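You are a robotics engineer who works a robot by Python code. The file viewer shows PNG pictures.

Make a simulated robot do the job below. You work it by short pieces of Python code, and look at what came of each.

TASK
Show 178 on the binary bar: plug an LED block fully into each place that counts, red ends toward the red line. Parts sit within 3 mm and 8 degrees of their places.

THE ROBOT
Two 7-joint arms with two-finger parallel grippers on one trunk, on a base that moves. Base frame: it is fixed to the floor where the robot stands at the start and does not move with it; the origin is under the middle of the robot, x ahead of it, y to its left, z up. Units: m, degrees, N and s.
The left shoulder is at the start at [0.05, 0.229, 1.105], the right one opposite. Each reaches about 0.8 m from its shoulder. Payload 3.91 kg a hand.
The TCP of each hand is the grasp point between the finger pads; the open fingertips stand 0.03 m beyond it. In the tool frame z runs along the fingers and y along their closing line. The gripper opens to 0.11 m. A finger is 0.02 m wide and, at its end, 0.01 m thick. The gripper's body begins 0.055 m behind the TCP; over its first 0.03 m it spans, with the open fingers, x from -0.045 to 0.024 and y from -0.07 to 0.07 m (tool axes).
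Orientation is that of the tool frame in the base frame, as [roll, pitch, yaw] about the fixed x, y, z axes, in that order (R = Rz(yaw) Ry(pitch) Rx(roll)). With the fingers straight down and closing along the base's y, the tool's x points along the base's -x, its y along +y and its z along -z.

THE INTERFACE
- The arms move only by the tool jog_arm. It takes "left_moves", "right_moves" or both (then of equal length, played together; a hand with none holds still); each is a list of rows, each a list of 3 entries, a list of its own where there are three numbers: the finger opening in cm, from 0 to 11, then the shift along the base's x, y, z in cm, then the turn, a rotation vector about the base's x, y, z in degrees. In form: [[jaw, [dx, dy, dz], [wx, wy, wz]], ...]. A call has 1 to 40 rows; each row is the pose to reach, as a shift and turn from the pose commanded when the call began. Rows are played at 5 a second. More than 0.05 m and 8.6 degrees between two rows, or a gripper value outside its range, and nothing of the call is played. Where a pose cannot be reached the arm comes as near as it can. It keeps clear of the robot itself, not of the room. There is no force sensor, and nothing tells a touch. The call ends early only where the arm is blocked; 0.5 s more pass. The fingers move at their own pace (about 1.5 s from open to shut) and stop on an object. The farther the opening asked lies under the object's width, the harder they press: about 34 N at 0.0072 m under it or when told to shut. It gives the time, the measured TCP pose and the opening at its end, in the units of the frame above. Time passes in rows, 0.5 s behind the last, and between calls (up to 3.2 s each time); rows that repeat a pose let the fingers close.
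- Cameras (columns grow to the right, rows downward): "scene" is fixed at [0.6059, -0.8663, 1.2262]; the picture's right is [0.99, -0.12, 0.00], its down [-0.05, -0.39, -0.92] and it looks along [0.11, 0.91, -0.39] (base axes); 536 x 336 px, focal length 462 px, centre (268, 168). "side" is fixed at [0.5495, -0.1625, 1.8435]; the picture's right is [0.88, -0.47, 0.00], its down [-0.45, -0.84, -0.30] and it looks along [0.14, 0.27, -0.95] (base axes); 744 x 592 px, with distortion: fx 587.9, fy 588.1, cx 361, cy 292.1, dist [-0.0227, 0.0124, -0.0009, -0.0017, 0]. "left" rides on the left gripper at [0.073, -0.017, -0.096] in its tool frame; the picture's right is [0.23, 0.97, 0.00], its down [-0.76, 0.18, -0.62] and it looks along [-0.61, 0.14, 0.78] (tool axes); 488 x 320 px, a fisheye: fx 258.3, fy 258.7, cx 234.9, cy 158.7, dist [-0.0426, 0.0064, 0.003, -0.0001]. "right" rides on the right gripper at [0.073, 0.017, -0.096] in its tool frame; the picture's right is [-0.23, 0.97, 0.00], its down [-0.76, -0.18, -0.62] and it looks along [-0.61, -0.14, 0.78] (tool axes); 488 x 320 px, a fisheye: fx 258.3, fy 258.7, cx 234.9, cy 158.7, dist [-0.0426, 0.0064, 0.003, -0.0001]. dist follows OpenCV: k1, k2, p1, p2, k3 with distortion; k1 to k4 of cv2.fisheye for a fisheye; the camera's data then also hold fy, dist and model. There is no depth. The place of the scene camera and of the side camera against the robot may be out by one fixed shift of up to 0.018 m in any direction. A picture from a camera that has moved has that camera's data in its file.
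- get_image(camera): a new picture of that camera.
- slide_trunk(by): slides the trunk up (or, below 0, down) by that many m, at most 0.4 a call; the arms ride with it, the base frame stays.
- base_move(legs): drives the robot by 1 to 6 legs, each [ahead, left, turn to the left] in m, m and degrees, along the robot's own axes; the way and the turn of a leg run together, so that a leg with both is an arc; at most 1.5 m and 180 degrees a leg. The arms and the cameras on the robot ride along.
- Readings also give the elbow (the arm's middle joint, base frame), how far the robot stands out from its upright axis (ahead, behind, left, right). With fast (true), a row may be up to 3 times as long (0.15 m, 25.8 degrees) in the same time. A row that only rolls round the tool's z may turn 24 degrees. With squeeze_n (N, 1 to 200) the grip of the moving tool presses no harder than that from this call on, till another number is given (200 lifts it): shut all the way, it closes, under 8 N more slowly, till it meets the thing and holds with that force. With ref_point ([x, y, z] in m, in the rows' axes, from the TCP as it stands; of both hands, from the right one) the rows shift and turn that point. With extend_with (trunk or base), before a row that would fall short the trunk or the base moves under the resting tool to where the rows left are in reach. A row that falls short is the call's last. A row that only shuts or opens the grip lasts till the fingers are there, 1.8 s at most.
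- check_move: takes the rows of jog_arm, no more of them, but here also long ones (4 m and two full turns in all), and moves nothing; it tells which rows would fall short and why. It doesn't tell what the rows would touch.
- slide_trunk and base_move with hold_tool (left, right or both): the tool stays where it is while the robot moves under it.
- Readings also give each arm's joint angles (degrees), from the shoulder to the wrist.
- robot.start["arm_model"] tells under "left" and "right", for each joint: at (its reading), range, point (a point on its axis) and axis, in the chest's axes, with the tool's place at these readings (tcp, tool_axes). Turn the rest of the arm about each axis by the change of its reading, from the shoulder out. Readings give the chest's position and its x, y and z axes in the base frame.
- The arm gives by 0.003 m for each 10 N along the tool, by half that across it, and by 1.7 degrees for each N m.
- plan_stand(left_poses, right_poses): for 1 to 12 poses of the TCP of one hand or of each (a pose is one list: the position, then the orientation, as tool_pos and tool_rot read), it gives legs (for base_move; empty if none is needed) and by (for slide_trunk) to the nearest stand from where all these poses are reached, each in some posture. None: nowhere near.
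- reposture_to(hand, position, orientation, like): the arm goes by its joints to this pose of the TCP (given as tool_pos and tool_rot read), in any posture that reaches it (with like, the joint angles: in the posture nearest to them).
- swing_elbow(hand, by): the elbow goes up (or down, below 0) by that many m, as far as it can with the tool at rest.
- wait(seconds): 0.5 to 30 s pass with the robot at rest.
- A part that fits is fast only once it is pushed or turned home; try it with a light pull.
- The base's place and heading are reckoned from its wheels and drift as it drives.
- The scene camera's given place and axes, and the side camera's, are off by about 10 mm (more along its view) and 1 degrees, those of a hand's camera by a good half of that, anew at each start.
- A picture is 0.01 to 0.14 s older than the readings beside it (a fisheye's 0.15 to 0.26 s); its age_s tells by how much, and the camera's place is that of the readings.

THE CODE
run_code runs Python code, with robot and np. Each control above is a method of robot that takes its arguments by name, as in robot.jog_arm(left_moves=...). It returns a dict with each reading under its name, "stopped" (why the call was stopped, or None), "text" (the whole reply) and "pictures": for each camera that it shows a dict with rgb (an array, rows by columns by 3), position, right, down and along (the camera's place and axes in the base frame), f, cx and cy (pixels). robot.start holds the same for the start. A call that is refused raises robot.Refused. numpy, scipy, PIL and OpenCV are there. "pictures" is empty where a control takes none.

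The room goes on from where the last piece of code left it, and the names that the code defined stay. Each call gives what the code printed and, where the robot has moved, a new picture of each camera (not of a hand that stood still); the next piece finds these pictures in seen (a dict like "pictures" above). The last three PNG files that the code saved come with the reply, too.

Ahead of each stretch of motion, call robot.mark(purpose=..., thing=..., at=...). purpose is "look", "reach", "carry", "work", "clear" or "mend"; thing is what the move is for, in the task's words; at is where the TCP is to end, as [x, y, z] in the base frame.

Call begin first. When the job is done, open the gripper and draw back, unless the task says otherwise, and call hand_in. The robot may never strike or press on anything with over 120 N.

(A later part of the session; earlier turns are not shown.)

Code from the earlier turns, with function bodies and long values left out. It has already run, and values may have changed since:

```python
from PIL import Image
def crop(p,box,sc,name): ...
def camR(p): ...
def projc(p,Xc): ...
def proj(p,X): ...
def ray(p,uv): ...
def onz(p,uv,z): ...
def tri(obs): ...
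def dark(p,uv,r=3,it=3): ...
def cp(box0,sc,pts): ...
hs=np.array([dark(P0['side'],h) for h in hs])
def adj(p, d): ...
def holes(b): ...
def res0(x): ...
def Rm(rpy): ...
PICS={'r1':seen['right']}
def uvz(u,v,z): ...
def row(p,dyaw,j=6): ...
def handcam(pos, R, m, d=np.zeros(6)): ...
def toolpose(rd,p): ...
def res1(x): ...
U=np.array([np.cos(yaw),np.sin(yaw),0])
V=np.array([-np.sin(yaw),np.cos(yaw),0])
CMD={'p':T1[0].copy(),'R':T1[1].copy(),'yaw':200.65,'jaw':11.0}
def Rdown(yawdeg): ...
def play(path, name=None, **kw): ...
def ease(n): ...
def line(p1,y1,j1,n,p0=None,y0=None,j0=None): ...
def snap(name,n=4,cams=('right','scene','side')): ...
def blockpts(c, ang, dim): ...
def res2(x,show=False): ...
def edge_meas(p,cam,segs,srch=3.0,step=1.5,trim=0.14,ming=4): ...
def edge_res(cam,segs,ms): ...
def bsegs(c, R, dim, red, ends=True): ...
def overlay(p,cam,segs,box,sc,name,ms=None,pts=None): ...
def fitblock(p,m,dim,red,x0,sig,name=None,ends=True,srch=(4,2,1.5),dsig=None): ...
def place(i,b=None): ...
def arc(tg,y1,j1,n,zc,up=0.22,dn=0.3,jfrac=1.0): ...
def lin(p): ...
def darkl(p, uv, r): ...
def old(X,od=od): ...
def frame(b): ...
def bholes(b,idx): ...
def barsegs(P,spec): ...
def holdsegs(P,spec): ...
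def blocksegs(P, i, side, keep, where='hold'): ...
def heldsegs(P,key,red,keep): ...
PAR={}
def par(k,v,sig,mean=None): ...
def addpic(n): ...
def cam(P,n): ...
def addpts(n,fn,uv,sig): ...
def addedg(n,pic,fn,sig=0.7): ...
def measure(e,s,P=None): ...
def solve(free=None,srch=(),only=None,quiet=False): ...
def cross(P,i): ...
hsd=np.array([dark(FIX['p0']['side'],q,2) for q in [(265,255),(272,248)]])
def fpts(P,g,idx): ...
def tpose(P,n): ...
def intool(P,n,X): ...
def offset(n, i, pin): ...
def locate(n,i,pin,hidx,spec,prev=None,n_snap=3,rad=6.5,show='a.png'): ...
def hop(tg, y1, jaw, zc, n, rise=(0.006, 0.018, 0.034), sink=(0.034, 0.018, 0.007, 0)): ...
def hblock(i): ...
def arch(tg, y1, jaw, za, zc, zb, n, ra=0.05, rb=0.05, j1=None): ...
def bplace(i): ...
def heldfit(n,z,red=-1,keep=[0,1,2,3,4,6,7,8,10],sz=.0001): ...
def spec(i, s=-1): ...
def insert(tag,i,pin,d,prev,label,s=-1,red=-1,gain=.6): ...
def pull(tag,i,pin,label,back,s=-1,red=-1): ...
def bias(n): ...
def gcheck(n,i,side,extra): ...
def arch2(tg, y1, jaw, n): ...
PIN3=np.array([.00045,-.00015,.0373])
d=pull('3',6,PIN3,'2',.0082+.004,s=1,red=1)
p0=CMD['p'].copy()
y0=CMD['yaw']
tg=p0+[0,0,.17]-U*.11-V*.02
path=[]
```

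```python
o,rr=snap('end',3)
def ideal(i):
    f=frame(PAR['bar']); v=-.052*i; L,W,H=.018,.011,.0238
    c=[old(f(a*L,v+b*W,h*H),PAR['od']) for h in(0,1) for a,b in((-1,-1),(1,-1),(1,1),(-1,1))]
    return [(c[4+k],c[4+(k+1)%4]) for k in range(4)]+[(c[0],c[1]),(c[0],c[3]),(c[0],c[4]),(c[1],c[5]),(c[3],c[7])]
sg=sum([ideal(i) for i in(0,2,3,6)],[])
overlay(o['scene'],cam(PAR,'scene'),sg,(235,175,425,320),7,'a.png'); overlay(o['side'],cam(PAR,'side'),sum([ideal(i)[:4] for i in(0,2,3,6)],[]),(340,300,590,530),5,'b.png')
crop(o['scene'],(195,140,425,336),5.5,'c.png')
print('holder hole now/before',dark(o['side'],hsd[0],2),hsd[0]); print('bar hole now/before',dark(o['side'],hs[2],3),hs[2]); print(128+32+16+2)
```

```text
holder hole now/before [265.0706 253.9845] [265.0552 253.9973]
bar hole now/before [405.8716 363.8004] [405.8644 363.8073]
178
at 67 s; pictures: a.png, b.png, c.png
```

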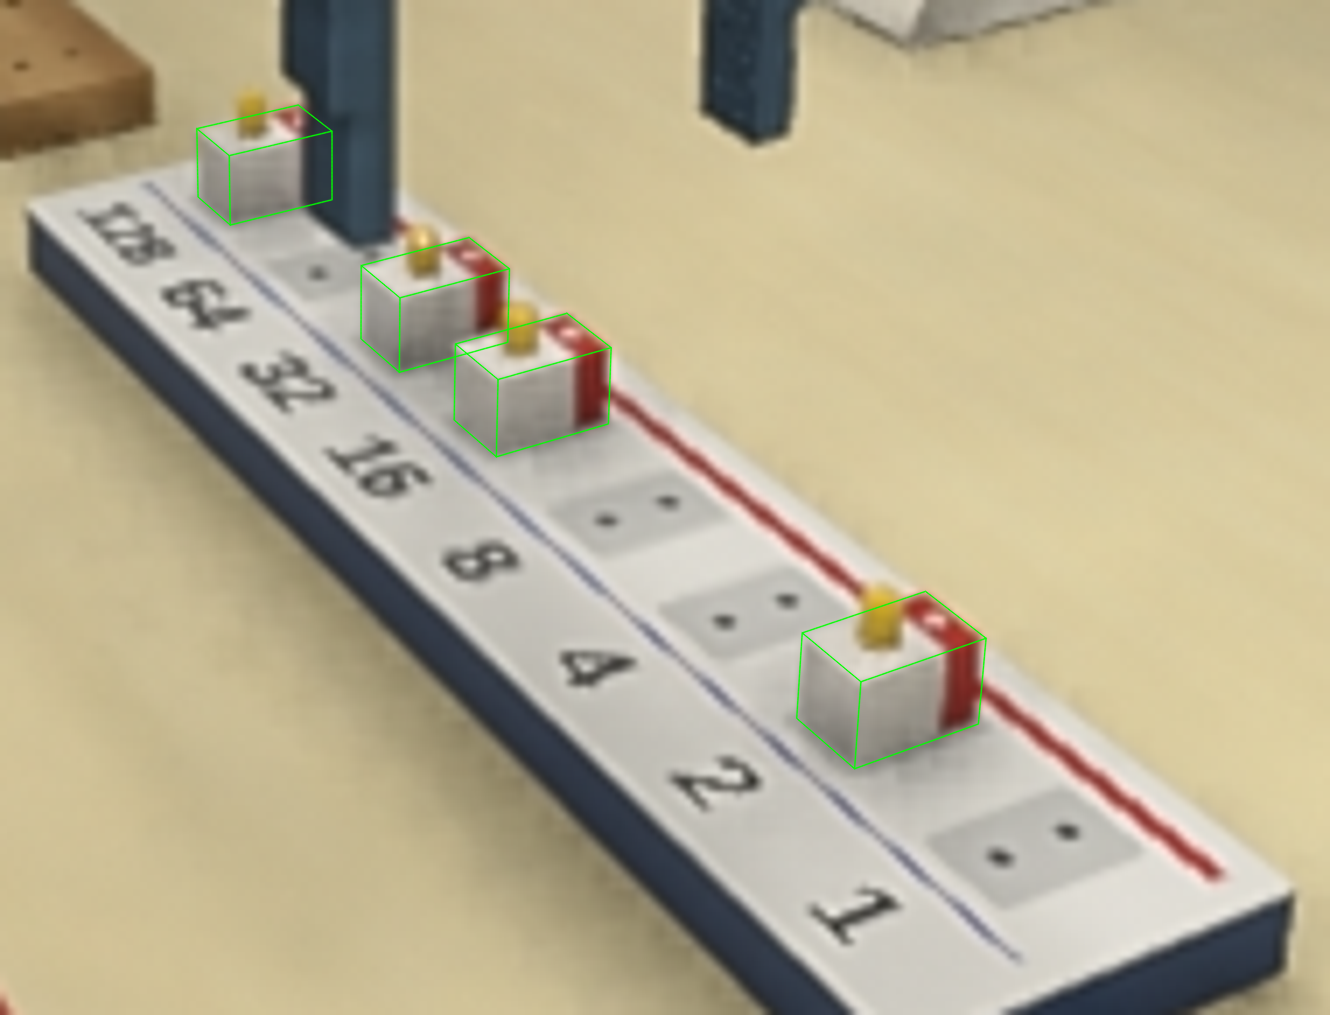

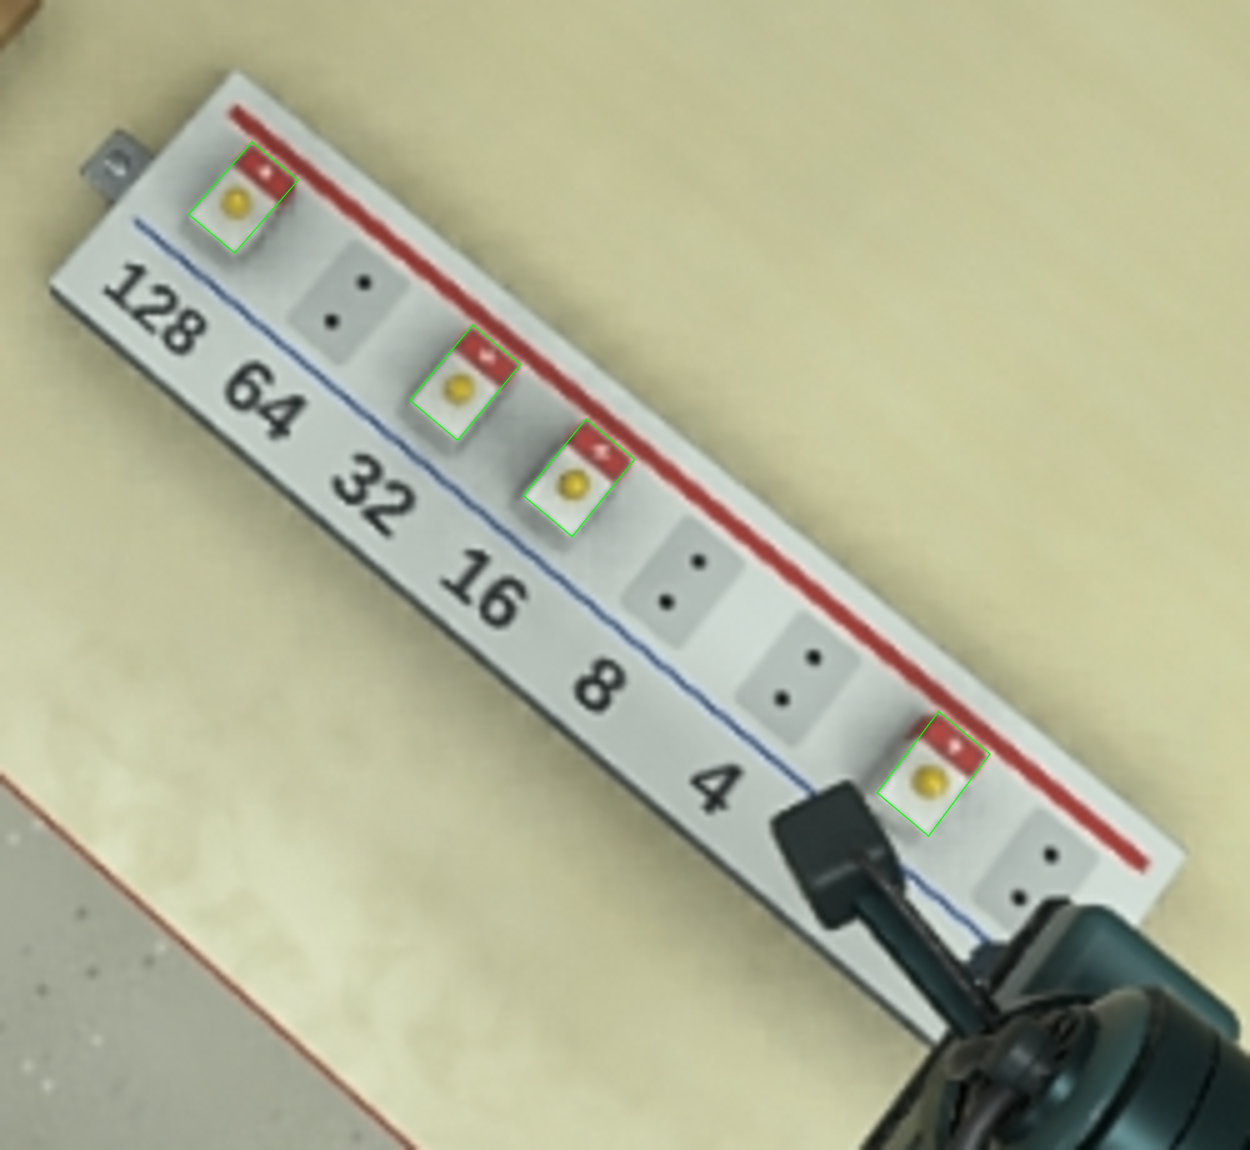

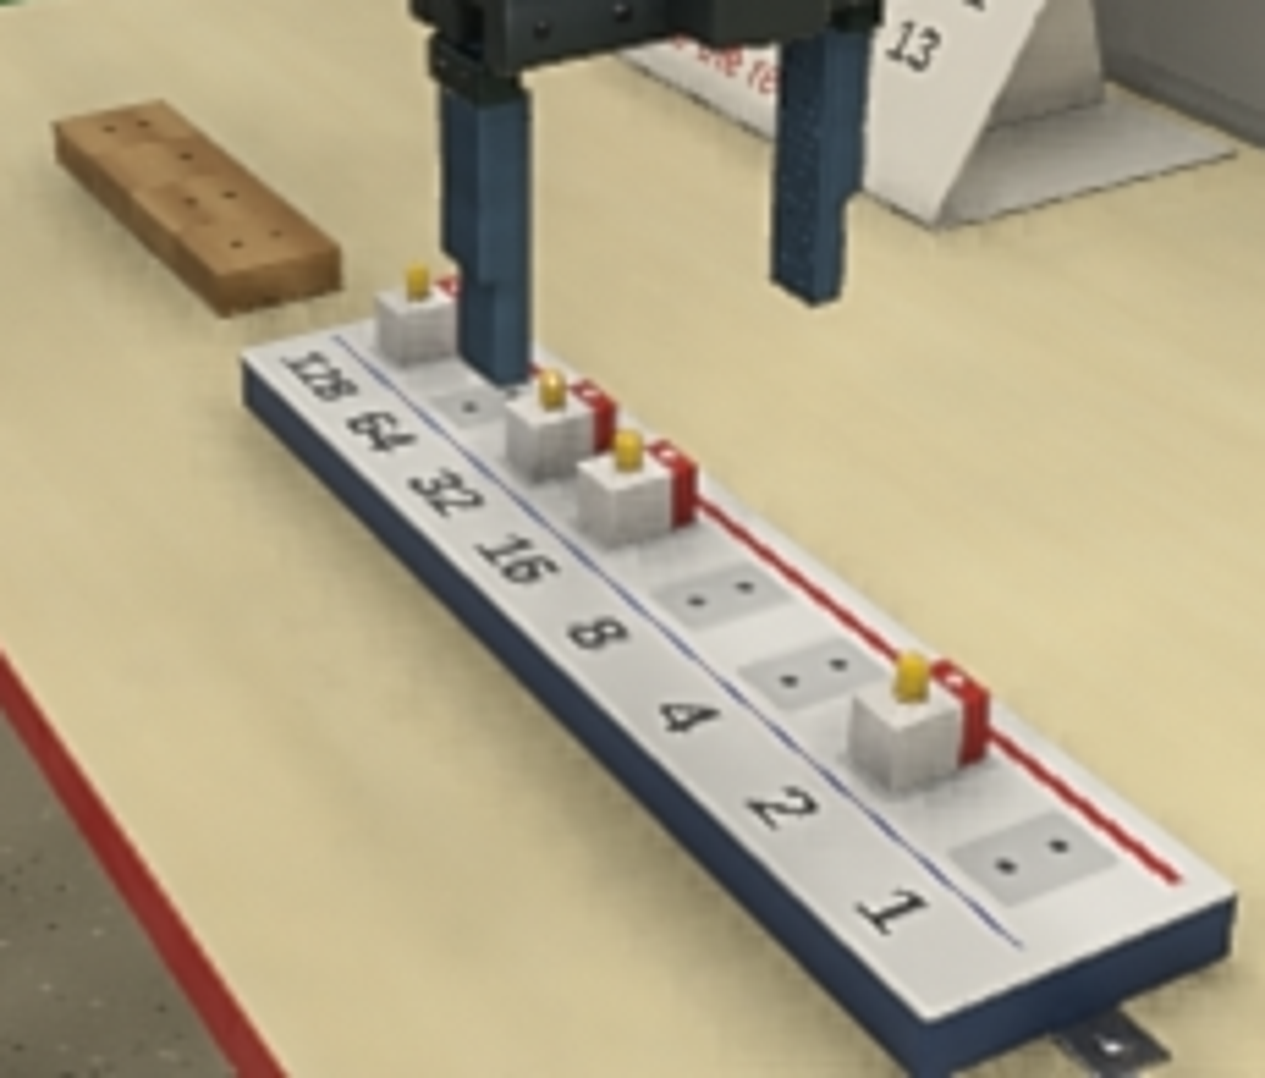

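Request:
hand_in()

```text
Handed in.
```

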